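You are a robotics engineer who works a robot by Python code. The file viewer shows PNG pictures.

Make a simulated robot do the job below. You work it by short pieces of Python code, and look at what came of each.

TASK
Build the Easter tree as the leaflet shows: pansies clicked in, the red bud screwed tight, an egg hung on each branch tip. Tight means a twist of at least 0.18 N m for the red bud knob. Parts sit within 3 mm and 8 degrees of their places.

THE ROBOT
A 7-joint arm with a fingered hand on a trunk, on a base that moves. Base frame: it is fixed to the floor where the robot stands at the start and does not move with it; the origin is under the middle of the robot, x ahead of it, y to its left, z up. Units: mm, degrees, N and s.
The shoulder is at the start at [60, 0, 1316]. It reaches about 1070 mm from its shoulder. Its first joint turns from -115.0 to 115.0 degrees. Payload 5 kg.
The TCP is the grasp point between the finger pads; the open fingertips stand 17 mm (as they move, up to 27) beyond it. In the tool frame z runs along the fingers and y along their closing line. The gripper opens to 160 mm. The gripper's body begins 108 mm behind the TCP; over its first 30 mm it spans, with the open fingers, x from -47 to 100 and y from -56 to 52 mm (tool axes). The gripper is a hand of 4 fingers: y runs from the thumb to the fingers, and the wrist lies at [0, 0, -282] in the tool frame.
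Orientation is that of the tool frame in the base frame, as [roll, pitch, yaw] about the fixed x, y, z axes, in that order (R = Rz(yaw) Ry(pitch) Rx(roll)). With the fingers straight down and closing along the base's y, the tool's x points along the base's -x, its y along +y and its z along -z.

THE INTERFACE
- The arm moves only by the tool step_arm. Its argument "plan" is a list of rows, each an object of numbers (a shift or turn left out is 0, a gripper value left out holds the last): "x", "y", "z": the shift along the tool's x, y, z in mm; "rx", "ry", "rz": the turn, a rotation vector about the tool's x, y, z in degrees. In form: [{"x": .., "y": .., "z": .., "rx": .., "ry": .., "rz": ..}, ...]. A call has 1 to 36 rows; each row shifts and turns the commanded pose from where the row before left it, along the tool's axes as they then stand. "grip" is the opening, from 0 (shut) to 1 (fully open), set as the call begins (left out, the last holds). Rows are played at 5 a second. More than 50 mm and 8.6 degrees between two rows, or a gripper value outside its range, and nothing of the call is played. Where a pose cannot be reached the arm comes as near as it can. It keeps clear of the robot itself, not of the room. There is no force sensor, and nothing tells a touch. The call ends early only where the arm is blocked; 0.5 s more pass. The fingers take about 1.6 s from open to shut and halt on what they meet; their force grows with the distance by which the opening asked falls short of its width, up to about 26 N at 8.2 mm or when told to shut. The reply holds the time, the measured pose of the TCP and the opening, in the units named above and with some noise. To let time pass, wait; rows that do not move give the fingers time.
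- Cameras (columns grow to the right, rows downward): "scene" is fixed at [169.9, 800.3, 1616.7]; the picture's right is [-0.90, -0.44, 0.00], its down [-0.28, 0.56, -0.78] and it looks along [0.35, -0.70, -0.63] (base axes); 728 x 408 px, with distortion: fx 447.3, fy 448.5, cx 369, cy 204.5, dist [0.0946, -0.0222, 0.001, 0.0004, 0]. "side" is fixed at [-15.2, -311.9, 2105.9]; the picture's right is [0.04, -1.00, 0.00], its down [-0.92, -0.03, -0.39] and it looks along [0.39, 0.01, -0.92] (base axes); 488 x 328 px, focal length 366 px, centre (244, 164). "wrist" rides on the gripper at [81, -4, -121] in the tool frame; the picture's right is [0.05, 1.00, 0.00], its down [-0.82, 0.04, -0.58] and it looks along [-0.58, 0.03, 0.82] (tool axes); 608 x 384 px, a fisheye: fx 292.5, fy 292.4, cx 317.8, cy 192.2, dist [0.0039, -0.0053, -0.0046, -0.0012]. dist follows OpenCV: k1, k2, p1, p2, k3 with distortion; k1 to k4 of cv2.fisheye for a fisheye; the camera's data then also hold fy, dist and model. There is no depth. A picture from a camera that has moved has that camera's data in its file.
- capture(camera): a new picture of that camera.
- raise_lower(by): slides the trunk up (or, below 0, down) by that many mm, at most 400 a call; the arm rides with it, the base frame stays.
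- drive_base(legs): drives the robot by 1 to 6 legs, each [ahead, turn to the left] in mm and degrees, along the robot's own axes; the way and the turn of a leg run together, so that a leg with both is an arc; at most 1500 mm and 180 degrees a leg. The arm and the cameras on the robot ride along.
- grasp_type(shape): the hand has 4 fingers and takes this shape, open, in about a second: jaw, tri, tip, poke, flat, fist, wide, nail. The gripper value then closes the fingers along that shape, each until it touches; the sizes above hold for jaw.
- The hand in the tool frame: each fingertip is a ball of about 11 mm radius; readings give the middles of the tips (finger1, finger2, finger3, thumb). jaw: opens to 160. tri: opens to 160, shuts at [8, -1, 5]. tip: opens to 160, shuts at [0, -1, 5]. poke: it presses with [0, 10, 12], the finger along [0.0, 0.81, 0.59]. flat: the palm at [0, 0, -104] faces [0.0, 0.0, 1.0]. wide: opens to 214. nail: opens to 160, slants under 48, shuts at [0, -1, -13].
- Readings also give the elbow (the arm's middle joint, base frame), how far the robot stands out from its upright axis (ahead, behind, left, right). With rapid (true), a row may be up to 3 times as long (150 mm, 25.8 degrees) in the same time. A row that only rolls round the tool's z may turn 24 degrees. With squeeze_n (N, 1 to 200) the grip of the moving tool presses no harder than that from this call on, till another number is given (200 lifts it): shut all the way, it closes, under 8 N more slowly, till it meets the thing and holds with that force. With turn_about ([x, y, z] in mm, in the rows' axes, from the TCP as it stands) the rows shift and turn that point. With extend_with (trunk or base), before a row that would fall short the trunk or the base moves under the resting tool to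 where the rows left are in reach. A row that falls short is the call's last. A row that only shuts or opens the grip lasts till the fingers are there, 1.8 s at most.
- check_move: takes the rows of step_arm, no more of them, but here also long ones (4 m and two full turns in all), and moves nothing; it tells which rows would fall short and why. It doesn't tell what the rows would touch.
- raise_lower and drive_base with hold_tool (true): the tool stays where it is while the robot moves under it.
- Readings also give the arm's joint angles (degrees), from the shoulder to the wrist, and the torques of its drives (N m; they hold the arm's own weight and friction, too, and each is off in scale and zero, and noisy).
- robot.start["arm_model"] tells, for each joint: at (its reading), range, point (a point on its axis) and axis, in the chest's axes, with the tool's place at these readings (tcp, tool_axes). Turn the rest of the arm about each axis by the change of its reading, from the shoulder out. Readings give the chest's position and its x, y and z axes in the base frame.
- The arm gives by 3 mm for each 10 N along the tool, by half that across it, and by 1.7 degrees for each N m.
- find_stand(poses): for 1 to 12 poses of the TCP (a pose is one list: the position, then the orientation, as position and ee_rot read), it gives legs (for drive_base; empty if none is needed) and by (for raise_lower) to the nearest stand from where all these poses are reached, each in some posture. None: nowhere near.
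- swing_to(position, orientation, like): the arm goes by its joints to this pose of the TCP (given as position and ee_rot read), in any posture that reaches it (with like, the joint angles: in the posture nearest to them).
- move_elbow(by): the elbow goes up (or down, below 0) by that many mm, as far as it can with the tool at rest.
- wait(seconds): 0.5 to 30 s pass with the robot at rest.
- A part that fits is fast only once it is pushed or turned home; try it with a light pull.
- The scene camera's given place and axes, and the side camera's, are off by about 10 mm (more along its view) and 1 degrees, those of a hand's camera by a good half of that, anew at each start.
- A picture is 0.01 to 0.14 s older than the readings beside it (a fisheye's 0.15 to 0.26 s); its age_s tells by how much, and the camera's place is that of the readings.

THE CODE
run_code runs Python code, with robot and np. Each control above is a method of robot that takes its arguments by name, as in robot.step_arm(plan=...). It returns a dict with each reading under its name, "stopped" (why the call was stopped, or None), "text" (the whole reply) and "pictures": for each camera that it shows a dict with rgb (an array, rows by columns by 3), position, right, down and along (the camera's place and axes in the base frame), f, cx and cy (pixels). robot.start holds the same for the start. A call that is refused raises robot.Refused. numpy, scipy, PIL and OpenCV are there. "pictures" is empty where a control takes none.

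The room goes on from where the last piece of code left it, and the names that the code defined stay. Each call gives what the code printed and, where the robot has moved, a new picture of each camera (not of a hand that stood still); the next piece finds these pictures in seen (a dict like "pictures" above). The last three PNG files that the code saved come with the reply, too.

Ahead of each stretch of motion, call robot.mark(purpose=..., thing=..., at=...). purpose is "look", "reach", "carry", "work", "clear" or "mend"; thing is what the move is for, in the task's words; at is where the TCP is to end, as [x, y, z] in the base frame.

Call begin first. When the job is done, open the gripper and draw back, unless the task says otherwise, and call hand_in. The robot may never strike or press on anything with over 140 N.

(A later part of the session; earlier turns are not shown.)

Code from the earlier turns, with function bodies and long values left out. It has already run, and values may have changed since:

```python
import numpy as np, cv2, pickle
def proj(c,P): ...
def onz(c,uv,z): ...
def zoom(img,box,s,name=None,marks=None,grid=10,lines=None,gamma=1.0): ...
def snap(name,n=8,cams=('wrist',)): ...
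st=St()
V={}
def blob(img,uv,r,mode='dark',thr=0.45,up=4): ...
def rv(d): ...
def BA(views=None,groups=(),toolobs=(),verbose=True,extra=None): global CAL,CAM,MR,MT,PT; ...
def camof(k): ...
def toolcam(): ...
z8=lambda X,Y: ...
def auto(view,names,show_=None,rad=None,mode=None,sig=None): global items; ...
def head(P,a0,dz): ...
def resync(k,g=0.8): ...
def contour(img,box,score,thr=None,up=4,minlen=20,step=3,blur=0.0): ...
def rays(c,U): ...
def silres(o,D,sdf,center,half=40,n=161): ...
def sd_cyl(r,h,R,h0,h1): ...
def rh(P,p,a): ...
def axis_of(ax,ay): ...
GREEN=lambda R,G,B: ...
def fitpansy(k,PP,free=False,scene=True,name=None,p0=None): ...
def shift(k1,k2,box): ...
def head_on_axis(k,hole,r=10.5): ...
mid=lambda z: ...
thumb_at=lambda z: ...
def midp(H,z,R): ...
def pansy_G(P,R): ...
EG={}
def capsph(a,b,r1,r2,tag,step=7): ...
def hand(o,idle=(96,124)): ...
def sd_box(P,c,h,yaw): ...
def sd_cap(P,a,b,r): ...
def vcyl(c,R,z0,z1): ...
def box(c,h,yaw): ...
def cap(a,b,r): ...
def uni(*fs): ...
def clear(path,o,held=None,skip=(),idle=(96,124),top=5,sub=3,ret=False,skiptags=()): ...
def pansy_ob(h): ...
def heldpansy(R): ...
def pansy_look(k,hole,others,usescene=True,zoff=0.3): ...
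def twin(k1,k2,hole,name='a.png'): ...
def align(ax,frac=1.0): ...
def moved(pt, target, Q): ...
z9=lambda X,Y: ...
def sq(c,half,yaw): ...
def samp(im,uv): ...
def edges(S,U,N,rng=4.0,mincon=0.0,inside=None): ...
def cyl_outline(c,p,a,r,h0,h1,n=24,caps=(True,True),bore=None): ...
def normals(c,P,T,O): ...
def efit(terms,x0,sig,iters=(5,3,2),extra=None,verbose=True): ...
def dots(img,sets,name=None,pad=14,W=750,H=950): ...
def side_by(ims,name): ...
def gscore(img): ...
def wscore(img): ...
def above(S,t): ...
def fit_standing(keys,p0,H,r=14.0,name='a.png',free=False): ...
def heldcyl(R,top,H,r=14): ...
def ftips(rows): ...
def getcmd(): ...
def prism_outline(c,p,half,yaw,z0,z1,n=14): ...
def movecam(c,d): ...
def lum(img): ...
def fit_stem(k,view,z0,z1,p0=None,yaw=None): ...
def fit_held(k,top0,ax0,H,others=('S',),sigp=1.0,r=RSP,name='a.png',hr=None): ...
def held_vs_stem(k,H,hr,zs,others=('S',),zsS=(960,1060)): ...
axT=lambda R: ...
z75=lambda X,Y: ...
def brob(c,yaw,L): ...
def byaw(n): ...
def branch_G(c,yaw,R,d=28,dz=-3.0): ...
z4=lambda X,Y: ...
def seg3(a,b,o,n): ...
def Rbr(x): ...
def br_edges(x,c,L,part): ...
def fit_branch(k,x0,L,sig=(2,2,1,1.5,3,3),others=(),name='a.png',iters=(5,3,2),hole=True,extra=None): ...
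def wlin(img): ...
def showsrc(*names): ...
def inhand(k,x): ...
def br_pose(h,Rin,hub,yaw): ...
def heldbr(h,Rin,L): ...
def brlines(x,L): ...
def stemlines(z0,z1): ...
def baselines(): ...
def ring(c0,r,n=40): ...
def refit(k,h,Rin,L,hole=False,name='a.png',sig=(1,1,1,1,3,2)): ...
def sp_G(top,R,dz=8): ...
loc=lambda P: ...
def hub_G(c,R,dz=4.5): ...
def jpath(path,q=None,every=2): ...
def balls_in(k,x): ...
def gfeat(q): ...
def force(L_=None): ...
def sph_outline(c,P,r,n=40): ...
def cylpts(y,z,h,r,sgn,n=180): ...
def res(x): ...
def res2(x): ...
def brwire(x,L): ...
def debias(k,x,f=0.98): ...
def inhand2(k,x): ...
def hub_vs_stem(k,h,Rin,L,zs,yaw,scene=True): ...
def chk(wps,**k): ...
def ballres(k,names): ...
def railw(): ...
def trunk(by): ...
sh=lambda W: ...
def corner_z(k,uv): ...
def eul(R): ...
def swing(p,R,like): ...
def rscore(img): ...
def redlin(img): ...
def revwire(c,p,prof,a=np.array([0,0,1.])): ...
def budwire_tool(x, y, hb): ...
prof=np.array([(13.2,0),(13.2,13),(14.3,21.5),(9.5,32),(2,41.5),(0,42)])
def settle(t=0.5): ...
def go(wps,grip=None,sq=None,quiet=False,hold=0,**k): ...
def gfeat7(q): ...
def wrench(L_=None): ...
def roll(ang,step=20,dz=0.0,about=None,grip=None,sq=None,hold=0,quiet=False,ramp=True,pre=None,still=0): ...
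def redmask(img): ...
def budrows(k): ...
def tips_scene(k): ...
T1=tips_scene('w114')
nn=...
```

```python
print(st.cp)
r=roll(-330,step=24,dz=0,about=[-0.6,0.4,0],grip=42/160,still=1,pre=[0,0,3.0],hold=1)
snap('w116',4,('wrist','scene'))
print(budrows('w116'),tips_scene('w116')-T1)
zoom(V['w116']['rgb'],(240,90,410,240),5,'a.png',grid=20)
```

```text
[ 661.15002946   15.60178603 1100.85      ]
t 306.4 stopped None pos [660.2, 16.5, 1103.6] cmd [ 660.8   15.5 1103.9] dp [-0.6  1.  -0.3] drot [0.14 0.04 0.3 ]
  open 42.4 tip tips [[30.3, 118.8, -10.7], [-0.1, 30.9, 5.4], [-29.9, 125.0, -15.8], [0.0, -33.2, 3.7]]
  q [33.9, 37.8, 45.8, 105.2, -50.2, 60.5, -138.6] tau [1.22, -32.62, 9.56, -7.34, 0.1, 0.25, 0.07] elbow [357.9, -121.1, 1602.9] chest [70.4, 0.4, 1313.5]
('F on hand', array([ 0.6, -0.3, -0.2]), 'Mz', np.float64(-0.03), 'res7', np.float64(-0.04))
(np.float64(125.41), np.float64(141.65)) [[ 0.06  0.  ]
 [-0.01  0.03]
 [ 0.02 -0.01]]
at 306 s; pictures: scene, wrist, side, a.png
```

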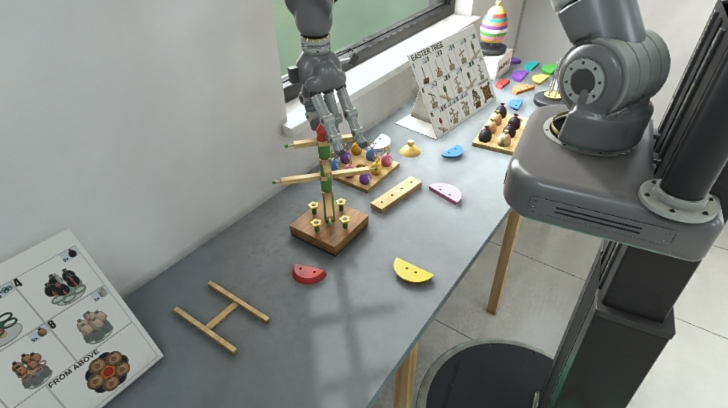

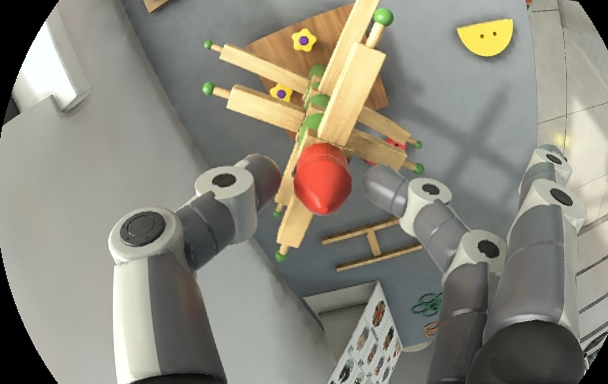

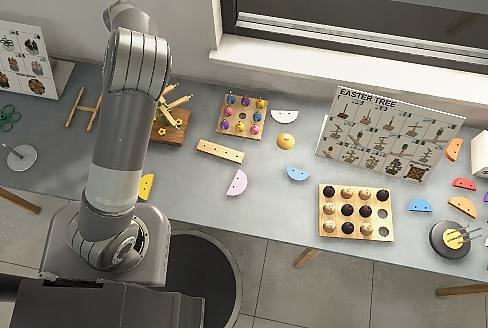

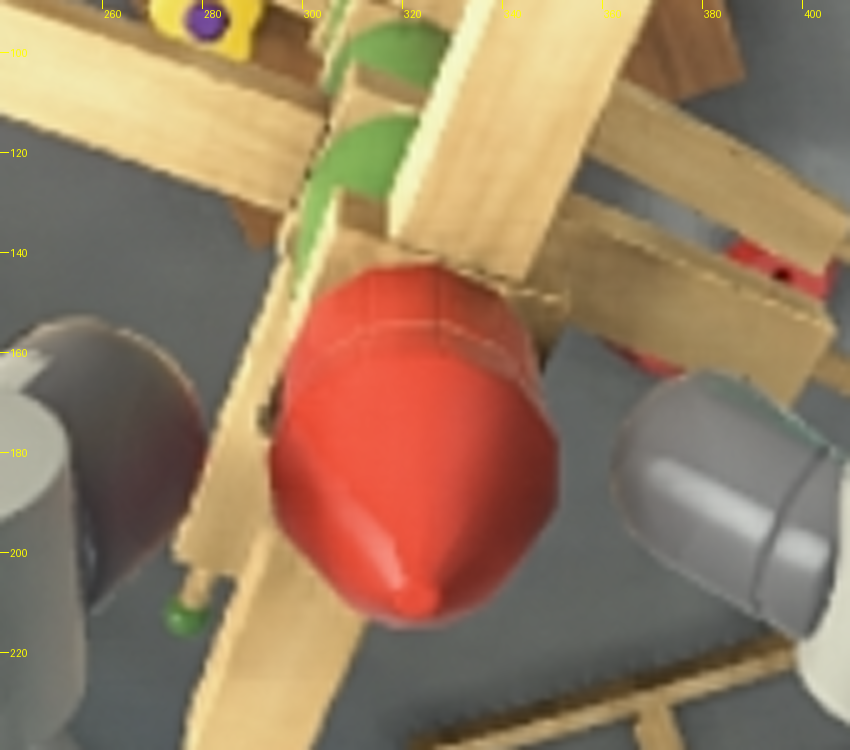

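```python
tc=toolcam()
for k,uv,zt in (('w106',(324.4,216),-(1080.9+42-1103.5)),('w113',(323.6,218.2),-(1080.4+42-1100.4)),('w115',(323.6,216.6),-(1079.6+42-1101.0)),('w114',(323.4,214.3),-(1080.4+42-1102.7)),('w116',(322.6,209.6),-(1079.6+42-1103.7))):
    print(k,onz(tc,uv,zt).round(1))
```

```text
w106 [ -1.9   1.4 -19.4]
w113 [ -1.    0.9 -22. ]
w115 [ -1.2   0.9 -20.6]
w114 [ -0.7   0.8 -19.7]
w116 [  0.5   0.4 -17.9]
at 306 s; pictures: none, as the robot has not moved
```

```python
def gtip(k,uv):
    im=V[k+'_scene']['rgb'].astype(float); b=blob(im,uv,2.0,'green'); 
    s=im[...,1]-0.5*(im[...,0]+im[...,2]); return np.r_[b.round(2),round(s[int(round(b[1])),int(round(b[0]))])]
print(gtip('w105',(358.8,137)),gtip('w116',(285.8,145.4)),gtip('t115',(358.8,136)))
def step(a,dz=0.08,**kw):
    global nn
    r=roll(a,step=20,dz=dz,about=[-0.2,0.4,0],quiet=True,ramp=False,**kw)
    k='t%d'%nn; snap(k,2,('wrist','scene')); d=tips_scene(k)-T1; w=wrench(); g1=gtip(k,(285.8,144.6)); g2=gtip(k,(358.8,136.5))
    print(nn,st.p,st.q[6],w[1],w[3],w[5],d[[0,2]].ravel().round(2),g1,g2,budrows(k)); nn+=1
    return abs(w[3])>0.14 or np.abs(d[[0,2]]).max()>0.6 or (g1[2]>20 and abs(g1[0]-285.8)<0.5 and g1[1]<144.6)
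k0=nn
for i,a in enumerate([40,40,40,40]):
    if step(a,**(dict(grip=0,sq=24,still=3,pre=[0,0,-1.2]) if i==0 else {})): break
side_by([zoom(V['t%d'%k]['rgb'],(290,135,356,226),4.5,grid=0) for k in range(k0,nn)],'a.png')
```

```text
[359.48 136.72  29.  ] [285.82 145.48  31.  ] [358.99 135.81  31.  ]
code172:6: RuntimeWarning: divide by zero encountered in divide
  mx=np.median(m[14:26]); f=m/mx
code172:6: RuntimeWarning: invalid value encountered in divide
  mx=np.median(m[14:26]); f=m/mx
Traceback (most recent call last):
  File "code184", line 13, in <module>
    if step(a,**(dict(grip=0,sq=24,still=3,pre=[0,0,-1.2]) if i==0 else {})): break
       ~~~~^^^^^^^^^^^^^^^^^^^^^^^^^^^^^^^^^^^^^^^^^^^^^^^^^^^^^^^^^^^^^^^^^
  File "code184", line 9, in step
    print(nn,st.p,st.q[6],w[1],w[3],w[5],d[[0,2]].ravel().round(2),g1,g2,budrows(k)); nn+=1
                                                                         ~~~~~~~^^^
  File "code172", line 8, in budrows
    t=top[0]+(0.5-f[top[0]])/(f[top[0]+1]-f[top[0]]); b=bot[-1]+(f[bot[-1]]-0.5)/(f[bot[-1]]-f[bot[-1]+1])
      ~~~^^^
IndexError: list index out of range
at 309 s; pictures: scene, wrist, side
```

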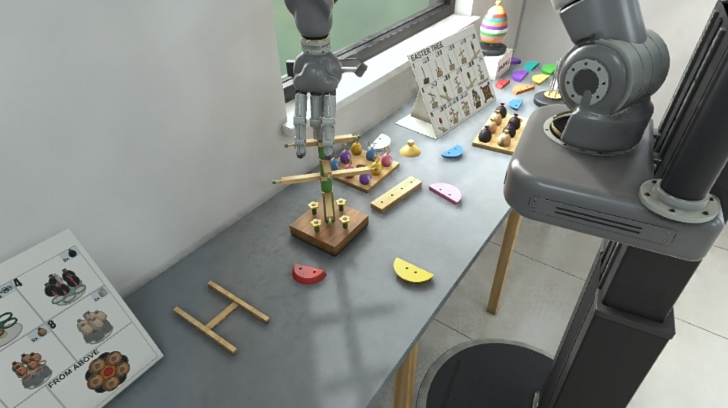

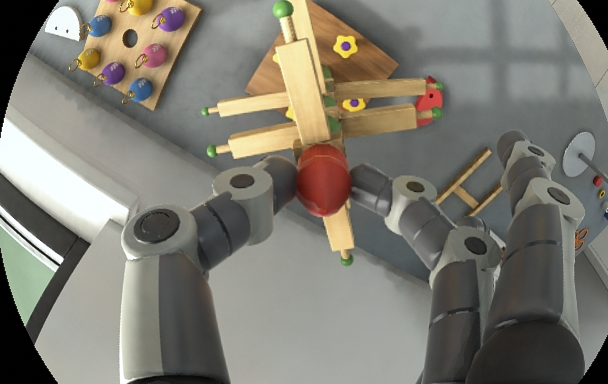

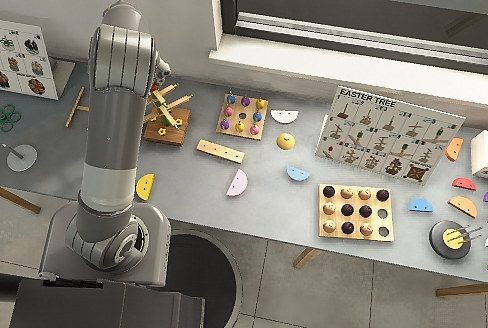

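```python
def rep(k):
    d=tips_scene(k)-T1; w=wrench(); g1=gtip(k,(285.8,144.6)); g2=gtip(k,(358.8,136.5))
    print(k,st.p,st.q[6],w[1],w[3],w[5],d[[0,2]].ravel().round(2),g1,g2)
    return abs(w[3])>0.14 or np.abs(d[[0,2]]).max()>0.6 or (g2[2]>20 and g2[1]>136.5) or (g1[2]>20 and abs(g1[0]-285.8)<0.5 and g1[1]<144.6)
def step(a,dz=0.08,**kw):
    global nn
    r=roll(a,step=20,dz=dz,about=[-0.2,0.4,0],quiet=True,ramp=False,**kw)
    k='t%d'%nn; snap(k,2,('wrist','scene')); nn+=1
    return rep(k)
stop=rep('t%d'%nn); nn+=1
if not stop:
    for a in [40,40,40]:
        if step(a): break
side_by([zoom(V['t%d'%k]['rgb'],(290,135,356,226),4.5,grid=0,gamma=0.8) for k in range(k0,nn)],'a.png')
```

```text
t121 [ 660.4   15.4 1103. ] -101.0 [ 0.7  0.2 -1. ] 0.06 0.01 [-0.09 -0.16 -0.11 -0.04] [285.8  145.27  30.  ] [359.13 136.04  31.  ]
t122 [ 660.1   15.7 1102.8] -65.3 [ 0.1  0.3 -0.9] -0.03 -0.02 [ 0.01 -0.07 -0.21  0.12] [286.13 144.72  21.  ] [359.03 136.44  30.  ]
t123 [ 661.3   16.  1103.2] -30.0 [ 0.4  0.6 -0.8] 0.18 0.2 [-0.05 -0.34 -0.29  0.11] [285.82 144.37  24.  ] [359.15 136.58  31.  ]
at 311 s; pictures: scene, wrist, side, a.png
```

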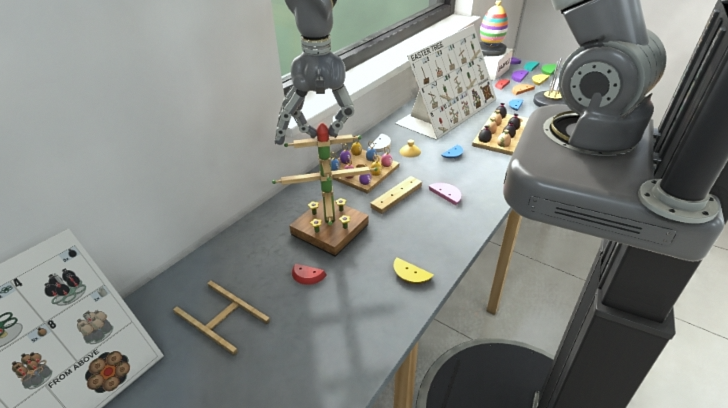

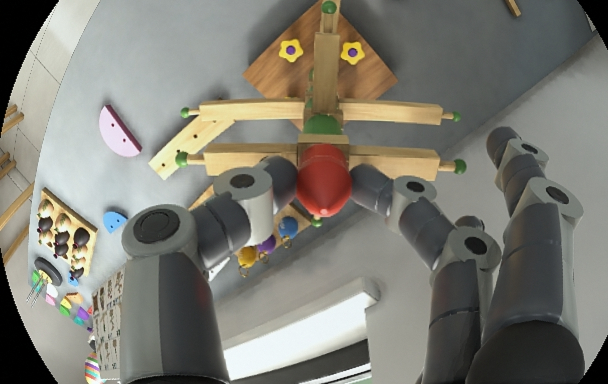

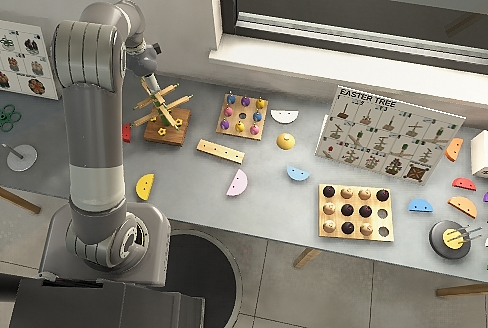

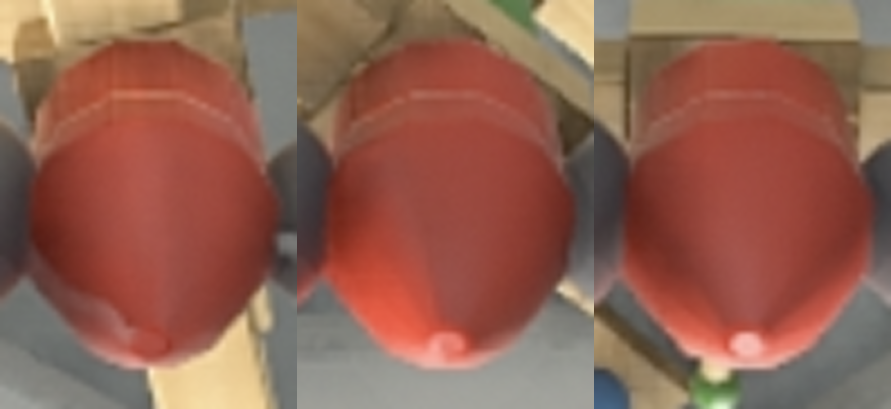

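```python
r=robot.capture(camera='wrist'); print([k for k in r.keys()]); print(r['text'][:600])
r=robot.check_move(plan=[{'x':0.}]); print(r.keys()); print(r['text'][:600])
```

```text
['stopped', 'text', 'taken', 'pictures']
taken
dict_keys(['stopped', 'text', 'every row is in reach', 'fingertips at the last pose, as now bent (base frame)', 'pictures'])
every row is in reach
fingertips at the last pose, as now bent (base frame): [[728.0, 89.0, 1099.0], [679.0, 27.0, 1098.0], [757.0, 37.0, 1098.0], [640.0, 4.0, 1100.0]]
at 311 s; pictures: scene, wrist, side
```

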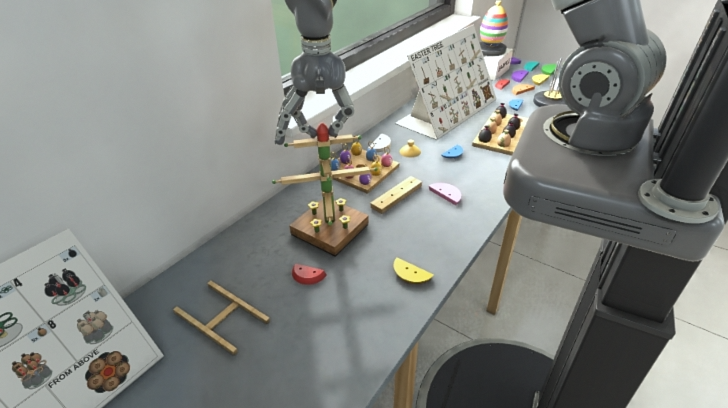

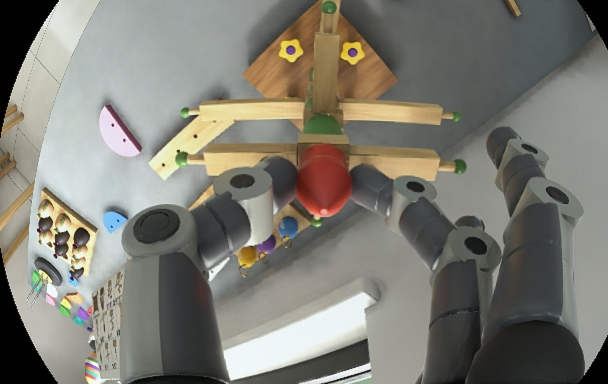

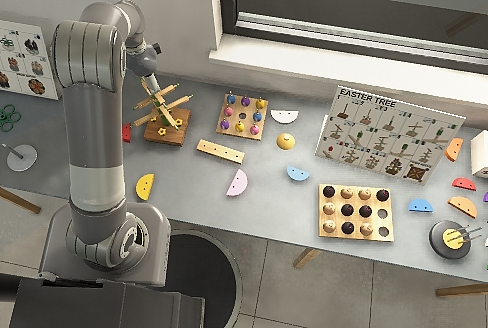

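```python
def baserot(k,k0='w116'):
    return np.array([shift(k0+'_scene',k+'_scene',b) for b in ((284,218,300,238),(358,208,374,228),(326,240,344,260))]).ravel()
snap('t124',2,('wrist','scene')); print(baserot('t124'))
nn=125; k0=124; TT=[]
for i,a in enumerate([5,5,5]):
    step(a,dz=0,**(dict(grip=0,sq=200,pre=[0,0,-0.8]) if i==0 else {})); k='t%d'%(nn-1); b=baserot(k); print('   base',b,st.r['joint torques'],st.r['fingertips'][1],st.r['fingertips'][3]); TT.append(wrench()[5])
    if np.abs(b).max()>1.0 or TT[-1]>0.45: break
side_by([zoom(V['t%d'%k]['rgb'],(290,135,356,226),5,grid=0,gamma=0.8) for k in range(k0,nn)],'a.png')
```

```text
[ 0.01  0.02  0.01 -0.01  0.06 -0.02]
t125 [ 661.4   15.9 1102.9] -25.9 [-2.1  1.6  3.9] 0.22 0.18 [-0.03 -0.25 -0.28  0.07] [285.75 144.31  27.  ] [359.4  136.69  31.  ]
   base [ 0.02  0.01  0.01 -0.01  0.02 -0.  ] [2.5, -33.96, 3.4, -7.79, -0.19, -0.41, 0.3] [0.2, 21.5, 5.4] [-0.2, -23.2, 3.5]
t126 [ 661.3   16.1 1103. ] -21.6 [-0.4  0.3  3.7] 0.28 0.29 [-0.04 -0.25 -0.06 -0.02] [285.71 144.13  31.  ] [359.44 136.86  30.  ]
   base [ 0.01  0.02  0.01  0.    0.02 -0.01] [1.95, -33.13, 4.64, -7.03, 0.1, 0.1, 0.41] [0.2, 21.5, 5.4] [-0.2, -23.2, 3.5]
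t127 [ 661.5   16.1 1102.9] -17.3 [-2.4  1.2  4.5] 0.26 0.28 [-0.02 -0.27 -0.18  0.01] [285.59 144.07  29.  ] [359.45 136.98  30.  ]
   base [ 0.02 -0.02  0.01  0.01  0.01 -0.02] [2.0, -33.27, 3.36, -8.09, -0.18, -0.35, 0.39] [0.2, 21.5, 5.4] [-0.2, -23.2, 3.5]
at 312 s; pictures: scene, wrist, side, a.png
```

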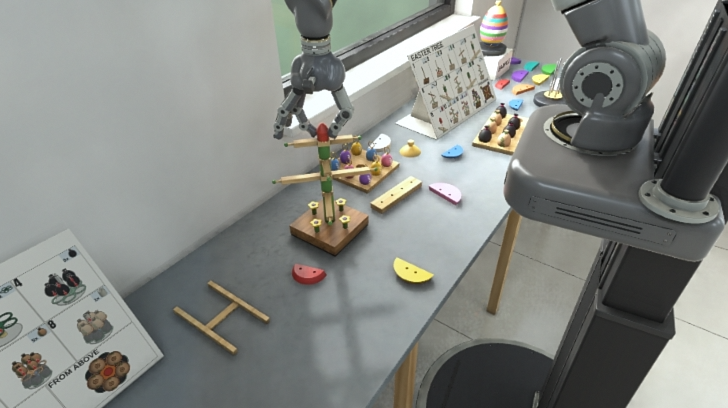

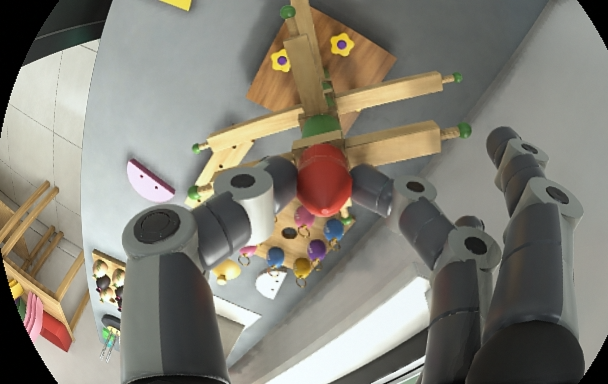

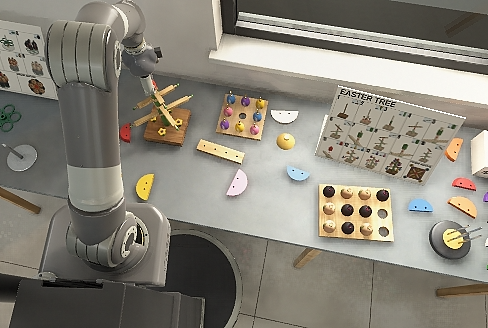

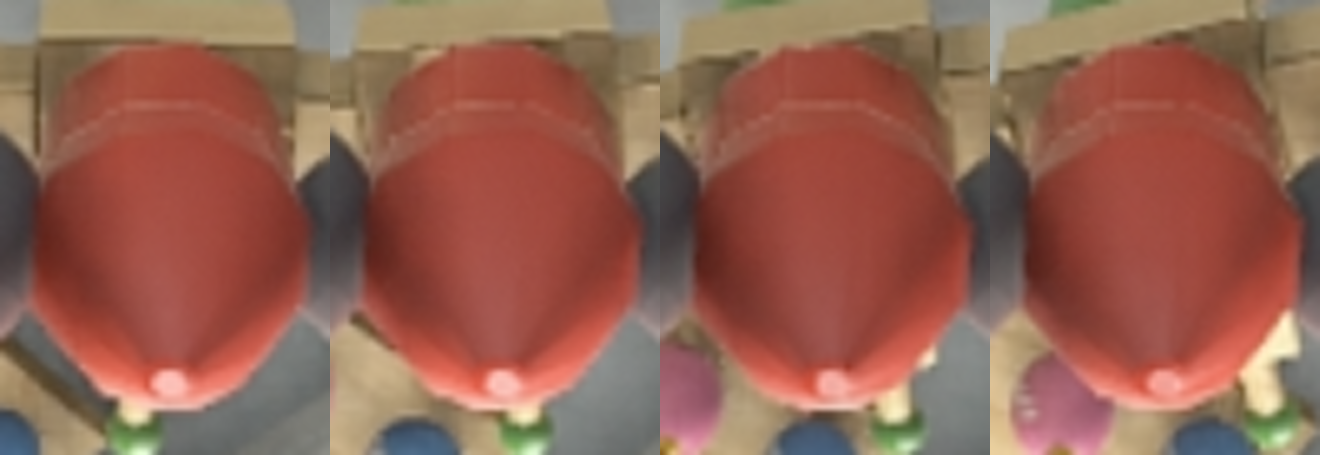

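```python
step(5,dz=0); k='t%d'%(nn-1); print('   base',baserot(k),st.r['joint torques'])
settle(0.5); print(wrench(),st.r['joint torques'])
side_by([zoom(V['t%d'%k]['rgb'],(290,135,356,226),5,grid=0,gamma=0.8) for k in range(nn-3,nn)],'a.png')
print(np.std([wrench(L_)[5] for L_ in st.log[-26:-8]]),np.mean([wrench(L_)[5] for L_ in st.log[-26:-8]]))
```

```text
t128 [ 661.5   16.1 1102.9] -12.8 [-2.1  2.   4.4] 0.26 0.29 [ 0.02 -0.24 -0.11  0.03] [285.57 144.1   27.  ] [359.32 137.12  29.  ]
   base [ 0.02  0.03  0.01 -0.   -0.02 -0.02] [2.48, -33.73, 2.79, -7.74, -0.32, -0.33, 0.4]
('F on hand', array([-1.6,  1.7,  3.3]), 'Mz', np.float64(0.26), 'res7', np.float64(0.29)) [2.57, -33.43, 3.65, -8.03, -0.25, -0.14, 0.41]
0.04930692486361498 -0.03722222222222223
at 313 s; pictures: scene, wrist, side, a.png
```

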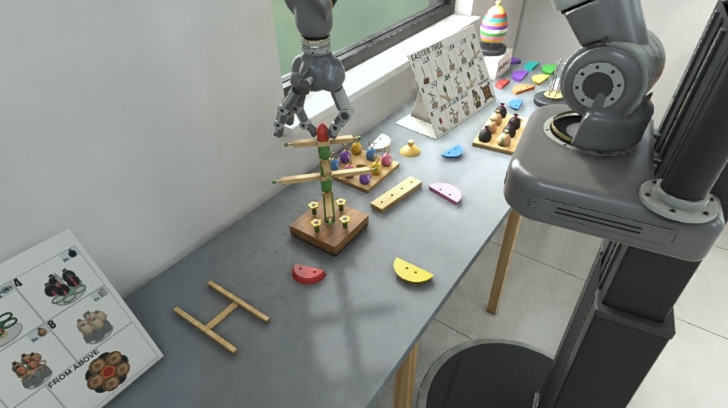

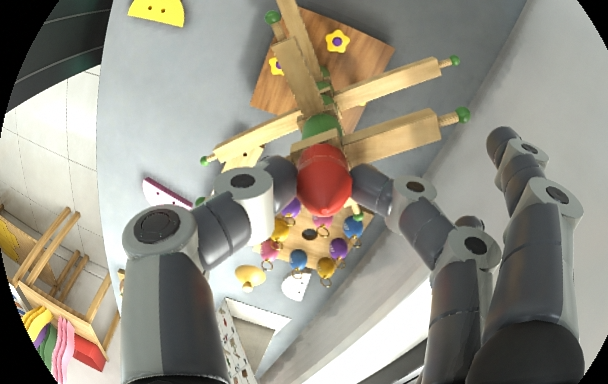

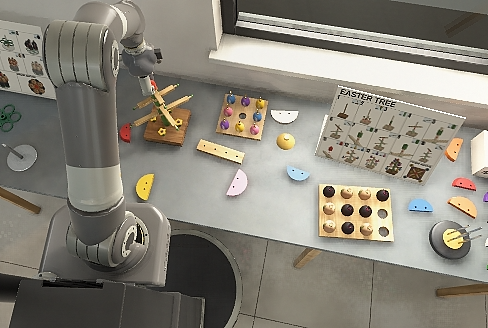

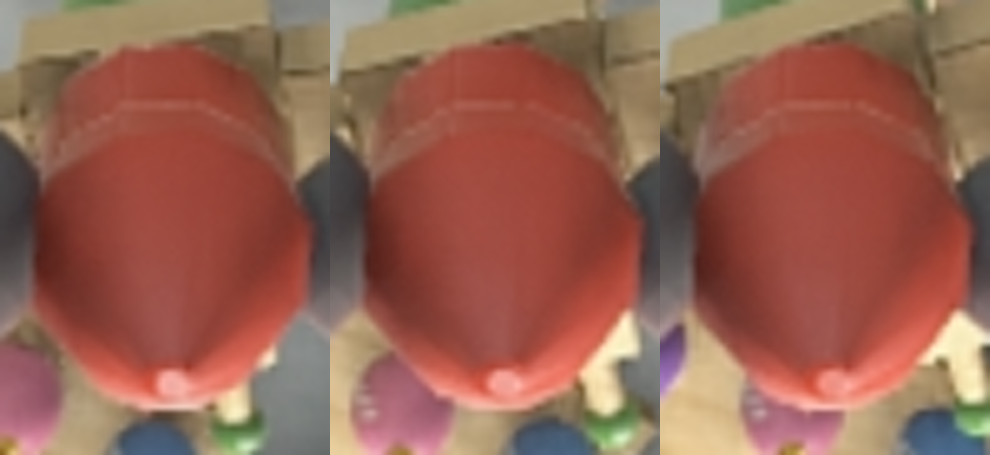

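```python
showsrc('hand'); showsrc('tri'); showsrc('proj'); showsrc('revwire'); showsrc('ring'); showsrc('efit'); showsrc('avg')
E0=np.mean(list(EG.values()),0)+[0,0,15]
rows_=[]
for k in V:
    if k.endswith('_scene') or k.endswith('_side'): continue
    try: c=camof(k)
    except Exception as e: continue
    uv=proj(c,np.array(list(EG.values()))+[0,0,15]); 
    ok=((uv[:,0]>10)&(uv[:,0]<598)&(uv[:,1]>10)&(uv[:,1]<374)).sum()
    pos=c['position'] if isinstance(c,dict) else c.position
    d=np.array(pos)-E0
    if ok>=4: rows_.append((round(np.linalg.norm(d)),k,int(ok),d.round(0),uv.mean(0).round(0)))
for r_ in sorted(rows_,key=lambda r:r[0])[:25]: print(r_)
```

```text
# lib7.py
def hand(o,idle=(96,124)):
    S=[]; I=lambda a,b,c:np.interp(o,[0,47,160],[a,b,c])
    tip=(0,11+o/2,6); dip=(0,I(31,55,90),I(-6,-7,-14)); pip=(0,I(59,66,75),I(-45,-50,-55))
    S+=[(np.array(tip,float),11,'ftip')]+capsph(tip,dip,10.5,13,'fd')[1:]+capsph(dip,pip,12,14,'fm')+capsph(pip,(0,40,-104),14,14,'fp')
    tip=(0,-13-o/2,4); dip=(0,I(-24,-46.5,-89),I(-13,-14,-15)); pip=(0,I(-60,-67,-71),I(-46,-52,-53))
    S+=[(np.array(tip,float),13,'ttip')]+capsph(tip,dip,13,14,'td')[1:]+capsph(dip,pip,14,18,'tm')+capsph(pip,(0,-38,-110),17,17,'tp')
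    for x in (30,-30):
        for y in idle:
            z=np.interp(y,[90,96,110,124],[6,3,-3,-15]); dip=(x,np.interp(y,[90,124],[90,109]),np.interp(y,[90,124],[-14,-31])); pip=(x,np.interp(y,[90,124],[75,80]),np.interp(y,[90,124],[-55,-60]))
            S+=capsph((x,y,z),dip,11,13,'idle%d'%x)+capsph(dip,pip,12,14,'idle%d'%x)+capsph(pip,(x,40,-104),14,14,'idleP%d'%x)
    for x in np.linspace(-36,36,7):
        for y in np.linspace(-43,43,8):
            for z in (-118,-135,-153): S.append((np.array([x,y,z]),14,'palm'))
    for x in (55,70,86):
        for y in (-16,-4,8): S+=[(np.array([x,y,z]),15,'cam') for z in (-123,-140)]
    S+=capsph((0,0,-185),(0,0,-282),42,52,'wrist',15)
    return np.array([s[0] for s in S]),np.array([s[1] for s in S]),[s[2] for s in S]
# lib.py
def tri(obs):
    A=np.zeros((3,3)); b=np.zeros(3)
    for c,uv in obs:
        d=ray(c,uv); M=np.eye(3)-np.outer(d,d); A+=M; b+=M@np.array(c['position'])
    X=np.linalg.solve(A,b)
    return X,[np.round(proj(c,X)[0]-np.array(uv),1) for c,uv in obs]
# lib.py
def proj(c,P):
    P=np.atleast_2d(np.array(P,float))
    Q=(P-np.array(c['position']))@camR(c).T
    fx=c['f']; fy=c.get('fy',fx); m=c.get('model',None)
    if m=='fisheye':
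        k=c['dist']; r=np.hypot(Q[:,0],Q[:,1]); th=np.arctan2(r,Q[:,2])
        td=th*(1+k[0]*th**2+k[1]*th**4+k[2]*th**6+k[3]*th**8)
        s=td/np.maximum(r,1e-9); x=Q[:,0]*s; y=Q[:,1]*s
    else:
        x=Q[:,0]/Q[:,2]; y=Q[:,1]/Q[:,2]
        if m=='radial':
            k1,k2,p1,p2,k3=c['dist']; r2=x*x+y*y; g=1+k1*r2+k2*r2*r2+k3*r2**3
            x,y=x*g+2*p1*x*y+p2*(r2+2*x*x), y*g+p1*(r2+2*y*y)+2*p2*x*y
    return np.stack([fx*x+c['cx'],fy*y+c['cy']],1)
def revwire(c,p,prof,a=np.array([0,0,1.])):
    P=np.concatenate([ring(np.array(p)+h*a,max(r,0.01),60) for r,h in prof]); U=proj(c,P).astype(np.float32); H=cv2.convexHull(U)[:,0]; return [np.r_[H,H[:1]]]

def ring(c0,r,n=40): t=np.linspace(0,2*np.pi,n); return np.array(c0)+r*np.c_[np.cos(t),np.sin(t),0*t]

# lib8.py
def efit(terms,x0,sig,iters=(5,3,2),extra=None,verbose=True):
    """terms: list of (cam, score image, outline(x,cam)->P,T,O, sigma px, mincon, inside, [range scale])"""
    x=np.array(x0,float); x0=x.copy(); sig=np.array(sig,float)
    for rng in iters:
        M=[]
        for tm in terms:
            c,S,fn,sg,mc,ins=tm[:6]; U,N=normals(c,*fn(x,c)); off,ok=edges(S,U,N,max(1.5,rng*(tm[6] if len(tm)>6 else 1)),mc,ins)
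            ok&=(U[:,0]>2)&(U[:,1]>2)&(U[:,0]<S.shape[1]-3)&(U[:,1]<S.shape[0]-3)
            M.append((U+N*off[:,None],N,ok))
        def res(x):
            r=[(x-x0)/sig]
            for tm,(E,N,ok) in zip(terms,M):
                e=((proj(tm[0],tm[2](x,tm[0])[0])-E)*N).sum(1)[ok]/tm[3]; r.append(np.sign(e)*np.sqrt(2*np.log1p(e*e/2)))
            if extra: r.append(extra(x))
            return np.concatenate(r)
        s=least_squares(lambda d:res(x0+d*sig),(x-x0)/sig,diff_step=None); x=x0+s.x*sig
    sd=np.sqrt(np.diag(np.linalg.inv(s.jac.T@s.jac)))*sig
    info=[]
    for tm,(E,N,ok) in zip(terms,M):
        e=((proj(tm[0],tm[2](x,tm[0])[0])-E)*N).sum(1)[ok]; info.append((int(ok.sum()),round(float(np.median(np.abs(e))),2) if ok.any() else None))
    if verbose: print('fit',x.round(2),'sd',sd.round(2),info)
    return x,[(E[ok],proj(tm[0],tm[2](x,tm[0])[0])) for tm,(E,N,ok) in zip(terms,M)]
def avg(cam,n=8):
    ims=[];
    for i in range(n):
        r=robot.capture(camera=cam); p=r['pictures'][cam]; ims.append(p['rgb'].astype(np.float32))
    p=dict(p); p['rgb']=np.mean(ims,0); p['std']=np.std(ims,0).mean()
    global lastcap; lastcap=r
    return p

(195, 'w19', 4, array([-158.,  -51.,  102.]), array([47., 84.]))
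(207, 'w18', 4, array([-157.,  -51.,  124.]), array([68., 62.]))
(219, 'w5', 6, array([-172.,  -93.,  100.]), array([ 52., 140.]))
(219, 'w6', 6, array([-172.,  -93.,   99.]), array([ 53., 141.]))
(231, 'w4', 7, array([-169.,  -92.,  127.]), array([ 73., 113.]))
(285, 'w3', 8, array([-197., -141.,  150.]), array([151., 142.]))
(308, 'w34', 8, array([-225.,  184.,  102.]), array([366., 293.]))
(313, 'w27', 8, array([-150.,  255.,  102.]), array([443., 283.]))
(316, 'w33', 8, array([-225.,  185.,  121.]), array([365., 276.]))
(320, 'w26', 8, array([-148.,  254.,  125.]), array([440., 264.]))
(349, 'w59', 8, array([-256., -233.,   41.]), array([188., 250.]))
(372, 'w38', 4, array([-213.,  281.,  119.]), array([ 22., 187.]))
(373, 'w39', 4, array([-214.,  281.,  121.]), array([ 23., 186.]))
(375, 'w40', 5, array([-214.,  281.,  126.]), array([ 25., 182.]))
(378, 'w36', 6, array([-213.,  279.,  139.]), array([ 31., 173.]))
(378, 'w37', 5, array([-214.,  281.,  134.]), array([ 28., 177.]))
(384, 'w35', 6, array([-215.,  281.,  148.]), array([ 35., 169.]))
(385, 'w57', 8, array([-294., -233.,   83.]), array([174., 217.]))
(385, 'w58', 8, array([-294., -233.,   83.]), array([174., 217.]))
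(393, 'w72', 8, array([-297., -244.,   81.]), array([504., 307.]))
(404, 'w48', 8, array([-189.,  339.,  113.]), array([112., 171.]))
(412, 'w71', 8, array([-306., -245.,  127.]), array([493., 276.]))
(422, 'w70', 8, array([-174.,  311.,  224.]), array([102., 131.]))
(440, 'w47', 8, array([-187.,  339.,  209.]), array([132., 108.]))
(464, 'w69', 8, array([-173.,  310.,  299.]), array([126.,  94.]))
at 313 s; pictures: none, as the robot has not moved
```

```python
def eggbox(k,pad=28):
    uv=proj(camof(k),np.r_[np.array(list(EG.values()))+[0,0,50],np.array(list(EG.values()))-[0,0,20]])
    return (uv[:,0].min()-pad,uv[:,1].min()-pad,uv[:,0].max()+pad,uv[:,1].max()+pad)
zoom(V['w4']['rgb'],eggbox('w4'),5.5,'a.png',grid=20)
zoom(V['w33']['rgb'],eggbox('w33'),6,'b.png',grid=20)
zoom(V['w26']['rgb'],eggbox('w26'),6,'c.png',grid=20)
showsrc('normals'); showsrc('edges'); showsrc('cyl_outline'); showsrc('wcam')
```

```text
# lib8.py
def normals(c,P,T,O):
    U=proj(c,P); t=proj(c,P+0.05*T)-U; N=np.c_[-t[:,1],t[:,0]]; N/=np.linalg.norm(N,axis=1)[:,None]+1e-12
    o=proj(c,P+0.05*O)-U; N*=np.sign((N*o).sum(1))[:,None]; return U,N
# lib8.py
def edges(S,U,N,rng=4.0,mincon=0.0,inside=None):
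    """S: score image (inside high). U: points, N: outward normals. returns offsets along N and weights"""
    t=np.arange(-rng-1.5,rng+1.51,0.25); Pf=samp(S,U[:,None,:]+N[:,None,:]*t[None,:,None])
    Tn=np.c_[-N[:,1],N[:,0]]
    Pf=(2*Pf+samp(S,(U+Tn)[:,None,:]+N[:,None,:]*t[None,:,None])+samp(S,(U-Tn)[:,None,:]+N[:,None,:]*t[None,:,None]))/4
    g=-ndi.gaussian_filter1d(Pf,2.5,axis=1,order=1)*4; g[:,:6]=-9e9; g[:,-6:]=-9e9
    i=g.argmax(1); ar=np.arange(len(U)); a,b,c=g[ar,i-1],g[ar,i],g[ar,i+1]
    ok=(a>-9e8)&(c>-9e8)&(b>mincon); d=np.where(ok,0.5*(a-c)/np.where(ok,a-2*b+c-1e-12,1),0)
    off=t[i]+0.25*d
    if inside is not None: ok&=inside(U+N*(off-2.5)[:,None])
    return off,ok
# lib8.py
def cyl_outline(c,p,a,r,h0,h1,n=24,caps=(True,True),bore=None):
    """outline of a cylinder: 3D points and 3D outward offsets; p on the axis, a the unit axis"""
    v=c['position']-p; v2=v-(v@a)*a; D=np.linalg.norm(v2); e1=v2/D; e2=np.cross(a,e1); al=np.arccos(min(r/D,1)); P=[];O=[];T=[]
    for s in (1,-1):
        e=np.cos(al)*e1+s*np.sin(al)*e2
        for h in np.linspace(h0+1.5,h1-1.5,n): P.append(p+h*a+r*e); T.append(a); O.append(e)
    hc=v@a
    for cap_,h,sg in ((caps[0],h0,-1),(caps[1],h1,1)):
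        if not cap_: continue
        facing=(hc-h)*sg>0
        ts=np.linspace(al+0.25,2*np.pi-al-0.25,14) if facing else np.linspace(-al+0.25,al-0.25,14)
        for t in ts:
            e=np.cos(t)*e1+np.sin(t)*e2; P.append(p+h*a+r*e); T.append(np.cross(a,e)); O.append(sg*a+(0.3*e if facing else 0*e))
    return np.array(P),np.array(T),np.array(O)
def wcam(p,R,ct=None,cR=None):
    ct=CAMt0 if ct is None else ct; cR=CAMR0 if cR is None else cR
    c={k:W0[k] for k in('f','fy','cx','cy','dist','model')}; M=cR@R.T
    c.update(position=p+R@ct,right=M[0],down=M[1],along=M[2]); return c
at 313 s; pictures: a.png, b.png, c.png
```

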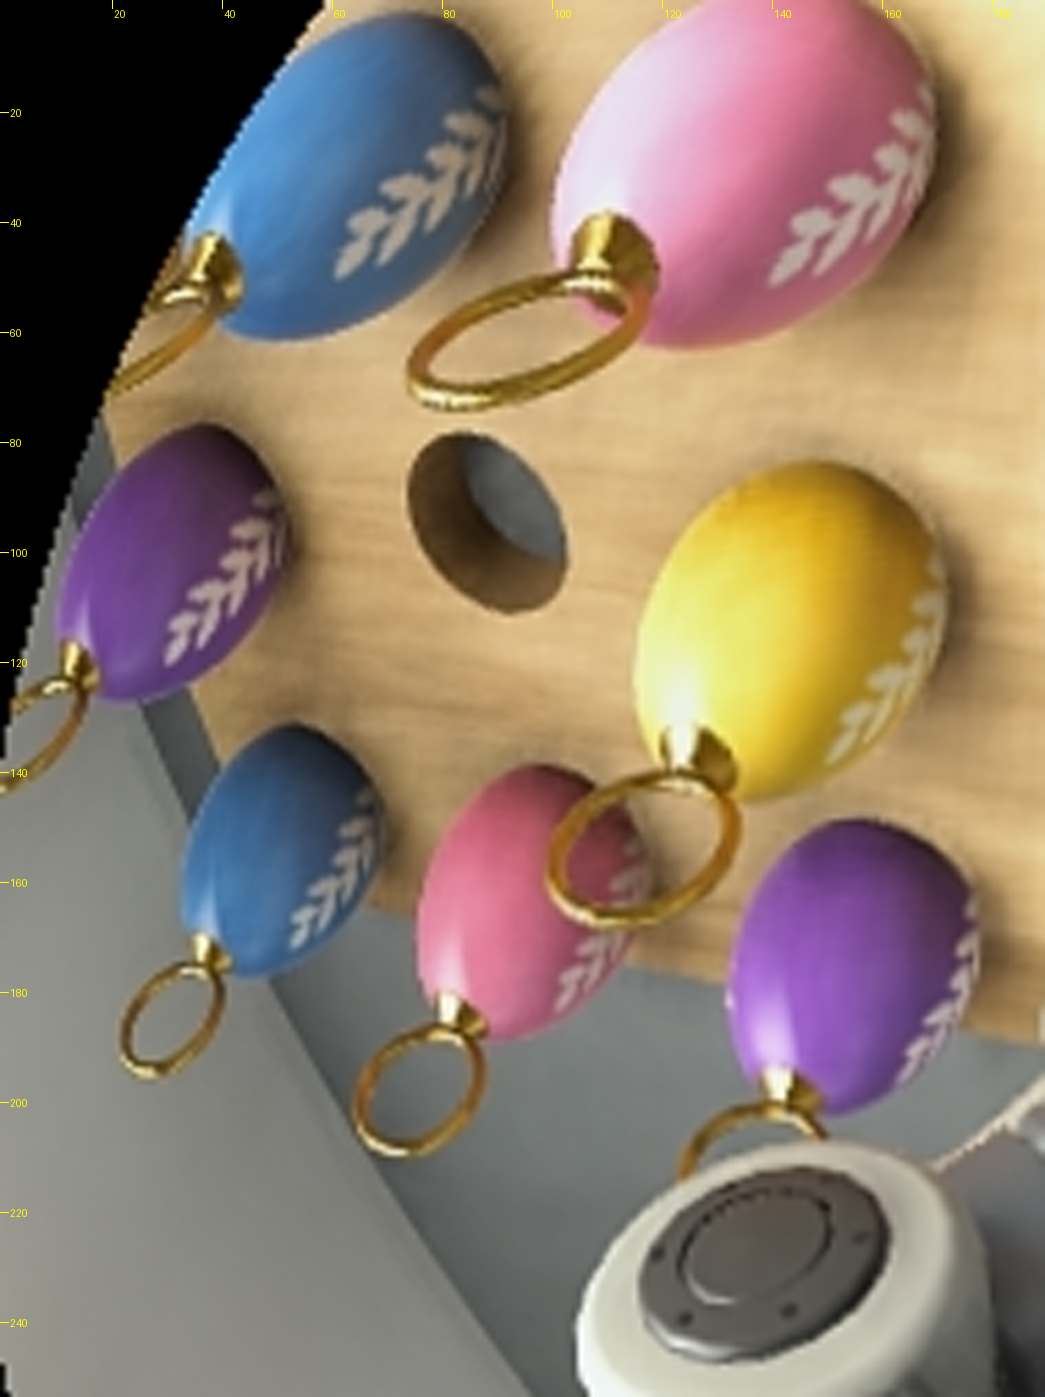

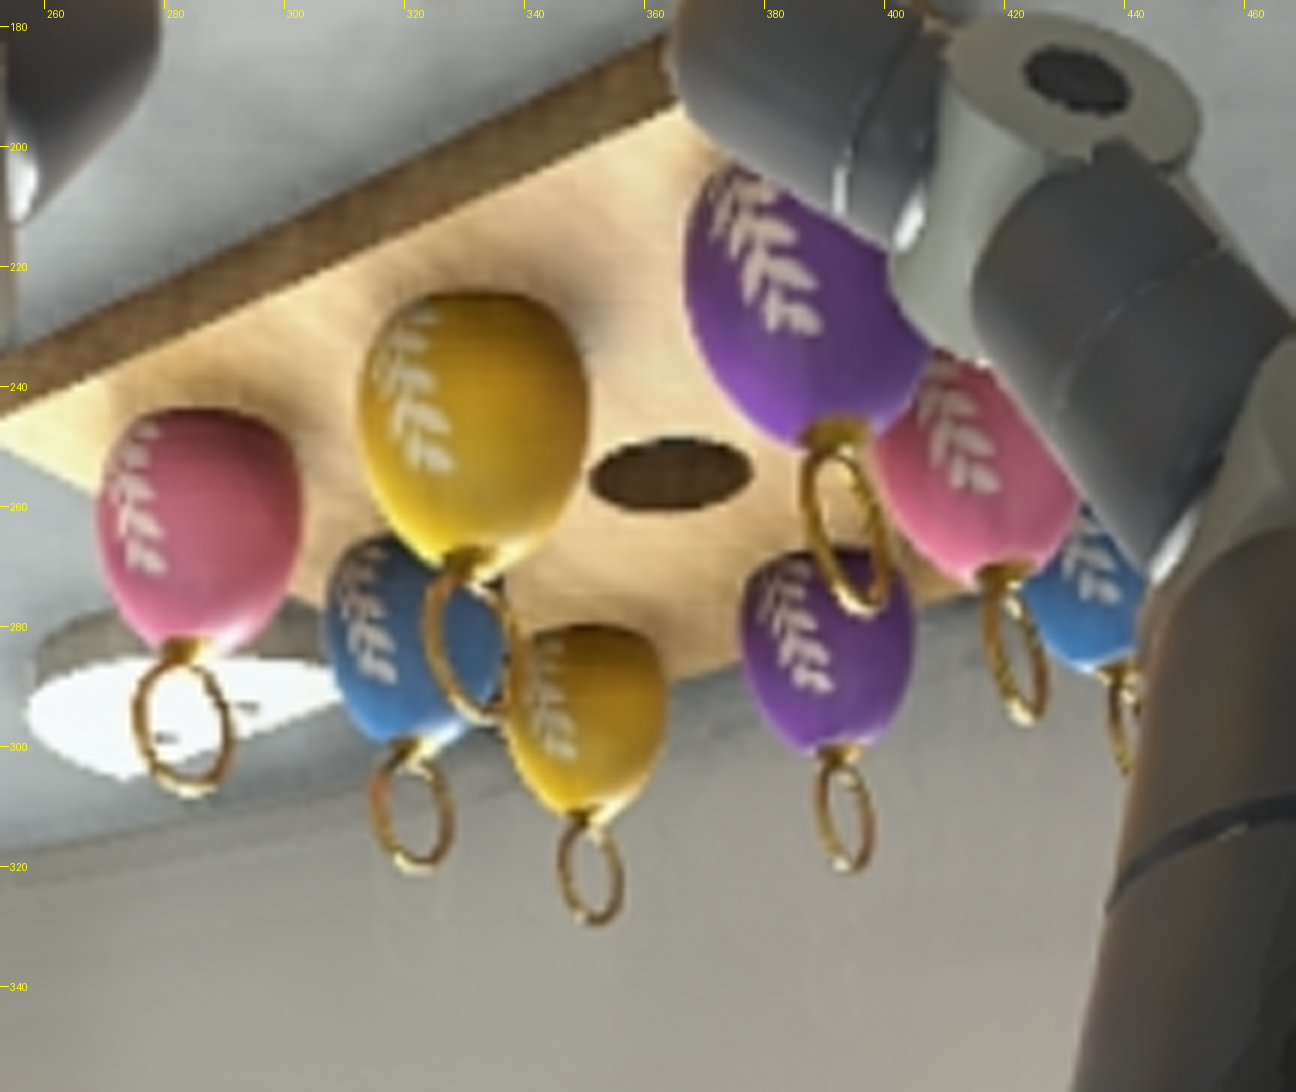

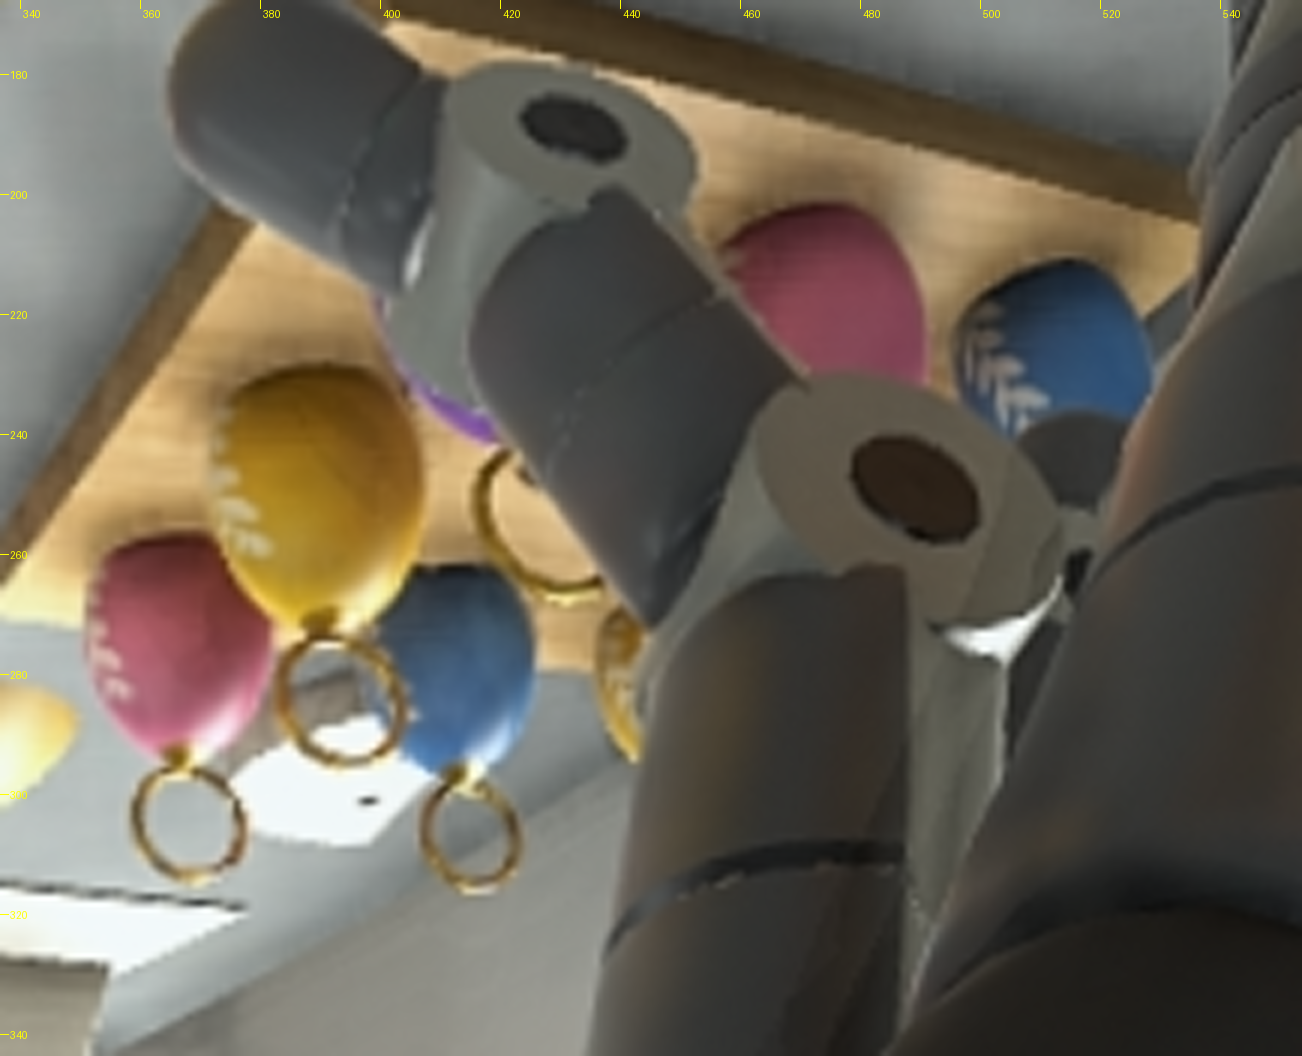

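```python
ESH=np.array([17.,23.,0.12])   # R, half length, taper
def eprof(sh):
    R_,H_,k=sh; t=np.sin(np.linspace(-np.pi/2,np.pi/2,201)); r=R_*np.sqrt(np.clip(1-t*t,0,1))*(1-k*t); h=H_*t
    b=np.arctan2(-np.gradient(r),np.gradient(h)); b[0]=-np.pi/2; b[-1]=np.pi/2; return r,h,np.maximum.accumulate(b)
def egg_outline(c,p,a,sh,n=48):
    r,h,b=eprof(sh); cam=np.array(c['position']); v=cam-p; v/=np.linalg.norm(v); e1=np.cross(v,np.array(c['down'])); e1/=np.linalg.norm(e1); e2=np.cross(v,e1)
    al=np.linspace(0,2*np.pi,n,endpoint=False); n0=np.cos(al)[:,None]*e1+np.sin(al)[:,None]*e2; N=n0.copy()
    for it in range(4):
        na=N@a; er=N-na[:,None]*a; er/=np.linalg.norm(er,axis=1)[:,None]+1e-12; be=np.arcsin(np.clip(na,-1,1))
        P=p+np.interp(be,b,r)[:,None]*er+np.interp(be,b,h)[:,None]*a
        w=cam-P; N=n0-((n0*w).sum(1)/(w@v))[:,None]*v; N/=np.linalg.norm(N,axis=1)[:,None]
    T=np.cross(N,w); T/=np.linalg.norm(T,axis=1)[:,None]; return P,T,N
def escore(img,col):
    im=img.astype(np.float32); R_,G_,B_=im[...,0],im[...,1],im[...,2]; s=R_+G_+B_+60
    if col=='blue': return 300*(B_-R_)/s
    if col=='purp': return 300*(0.7*B_+0.3*R_-G_)/s
    if col=='pink': return 300*(0.55*R_+0.45*B_-G_)/s
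    if col=='yel': return 300*(0.5*R_+0.5*G_-B_)/s
def colof(n): return n.rstrip('LRFB')
UP=np.array([0,0,1.])
def wire(c,P): U=proj(c,P); return np.r_[U,U[:1]]
VW={'w4':['pinkF','yelF','purpF','blueR','pinkL','blueL','purpB'],'w5':['pinkF','yelF','purpF','pinkL'],'w3':list(EG),'w33':['pinkF','yelF','purpF','blueR','yelB','purpB','pinkL'],'w34':['pinkF','yelF','blueR','yelB','purpB'],'w26':['pinkF','yelF','blueR','pinkL','blueL'],'w105':['pinkF','yelF','blueR','yelB','purpB','pinkL','blueL'],'w108':['pinkF','yelF','blueR','yelB'],'t111':list(EG),'t114':list(EG)}
print([k for k in VW if k in CAM])
names=list(EG)
x0=np.r_[np.array([EG[n][:2] for n in names]).ravel(),829.5,ESH]
terms=[]
for k,ns in VW.items():
    if k[0]=='t': continue
    for n in ns:
        i=names.index(n); S=escore(V[k]['rgb'],colof(n)); thr={'blue':8,'purp':8,'pink':6,'yel':45}[colof(n)]
        terms.append((camof(k),S,(lambda x,c,i=i:egg_outline(c,np.r_[x[2*i:2*i+2],x[16]],UP,x[17:20])),1.0,3.0,(lambda U,S=S,thr=thr:samp(S,U)>thr)))
xe,res=efit(terms,x0,np.r_[np.full(16,3.),3,2,3,0.1],iters=(5,3,2,2))
for k,nm,s in (('w4','a.png',5),('w33','b.png',5),('w3','c.png',6)):
    zoom(V[k]['rgb'],eggbox(k,20),s,nm,grid=20,lines=[wire(camof(k),egg_outline(camof(k),np.r_[xe[2*i:2*i+2],xe[16]],UP,xe[17:20])[0]) for i in range(8)])
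```

```text
['w4', 'w5', 'w3', 'w33', 'w26']
fit [ 785.1  -229.97  774.71 -289.55  765.5  -349.3   725.75 -220.78  706.45 -339.46  666.74 -211.23  656.52 -270.29  646.71 -329.96  830.16   18.01
   22.73    0.17] sd [0.28 0.19 0.24 0.15 0.24 0.19 0.19 0.15 0.19 0.13 0.19 0.19 0.13 0.12 0.12 0.09 0.13 0.05 0.09 0.01] [(23, 0.64), (23, 0.69), (33, 0.74), (33, 0.51), (36, 0.6), (33, 0.22), (35, 0.28), (28, 0.5), (26, 1.0), (26, 0.35), (35, 0.52), (33, 0.34), (30, 0.46), (39, 0.41), (35, 0.43), (33, 0.37), (17, 0.21), (31, 0.73), (33, 0.42), (40, 0.82), (37, 0.75), (19, 1.15), (17, 0.88), (43, 0.59), (34, 0.93), (21, 1.2), (41, 0.34), (38, 0.47), (18, 0.98), (41, 0.5), (29, 0.34), (32, 0.71), (27, 0.37), (25, 0.64), (20, 0.47), (17, 0.23), (41, 1.0), (37, 0.51), (30, 0.62), (42, 0.6), (38, 1.25), (28, 1.16), (14, 0.41), (41, 0.46), (37, 0.86), (41, 0.65), (46, 0.7)]
at 313 s; pictures: a.png, b.png, c.png
```

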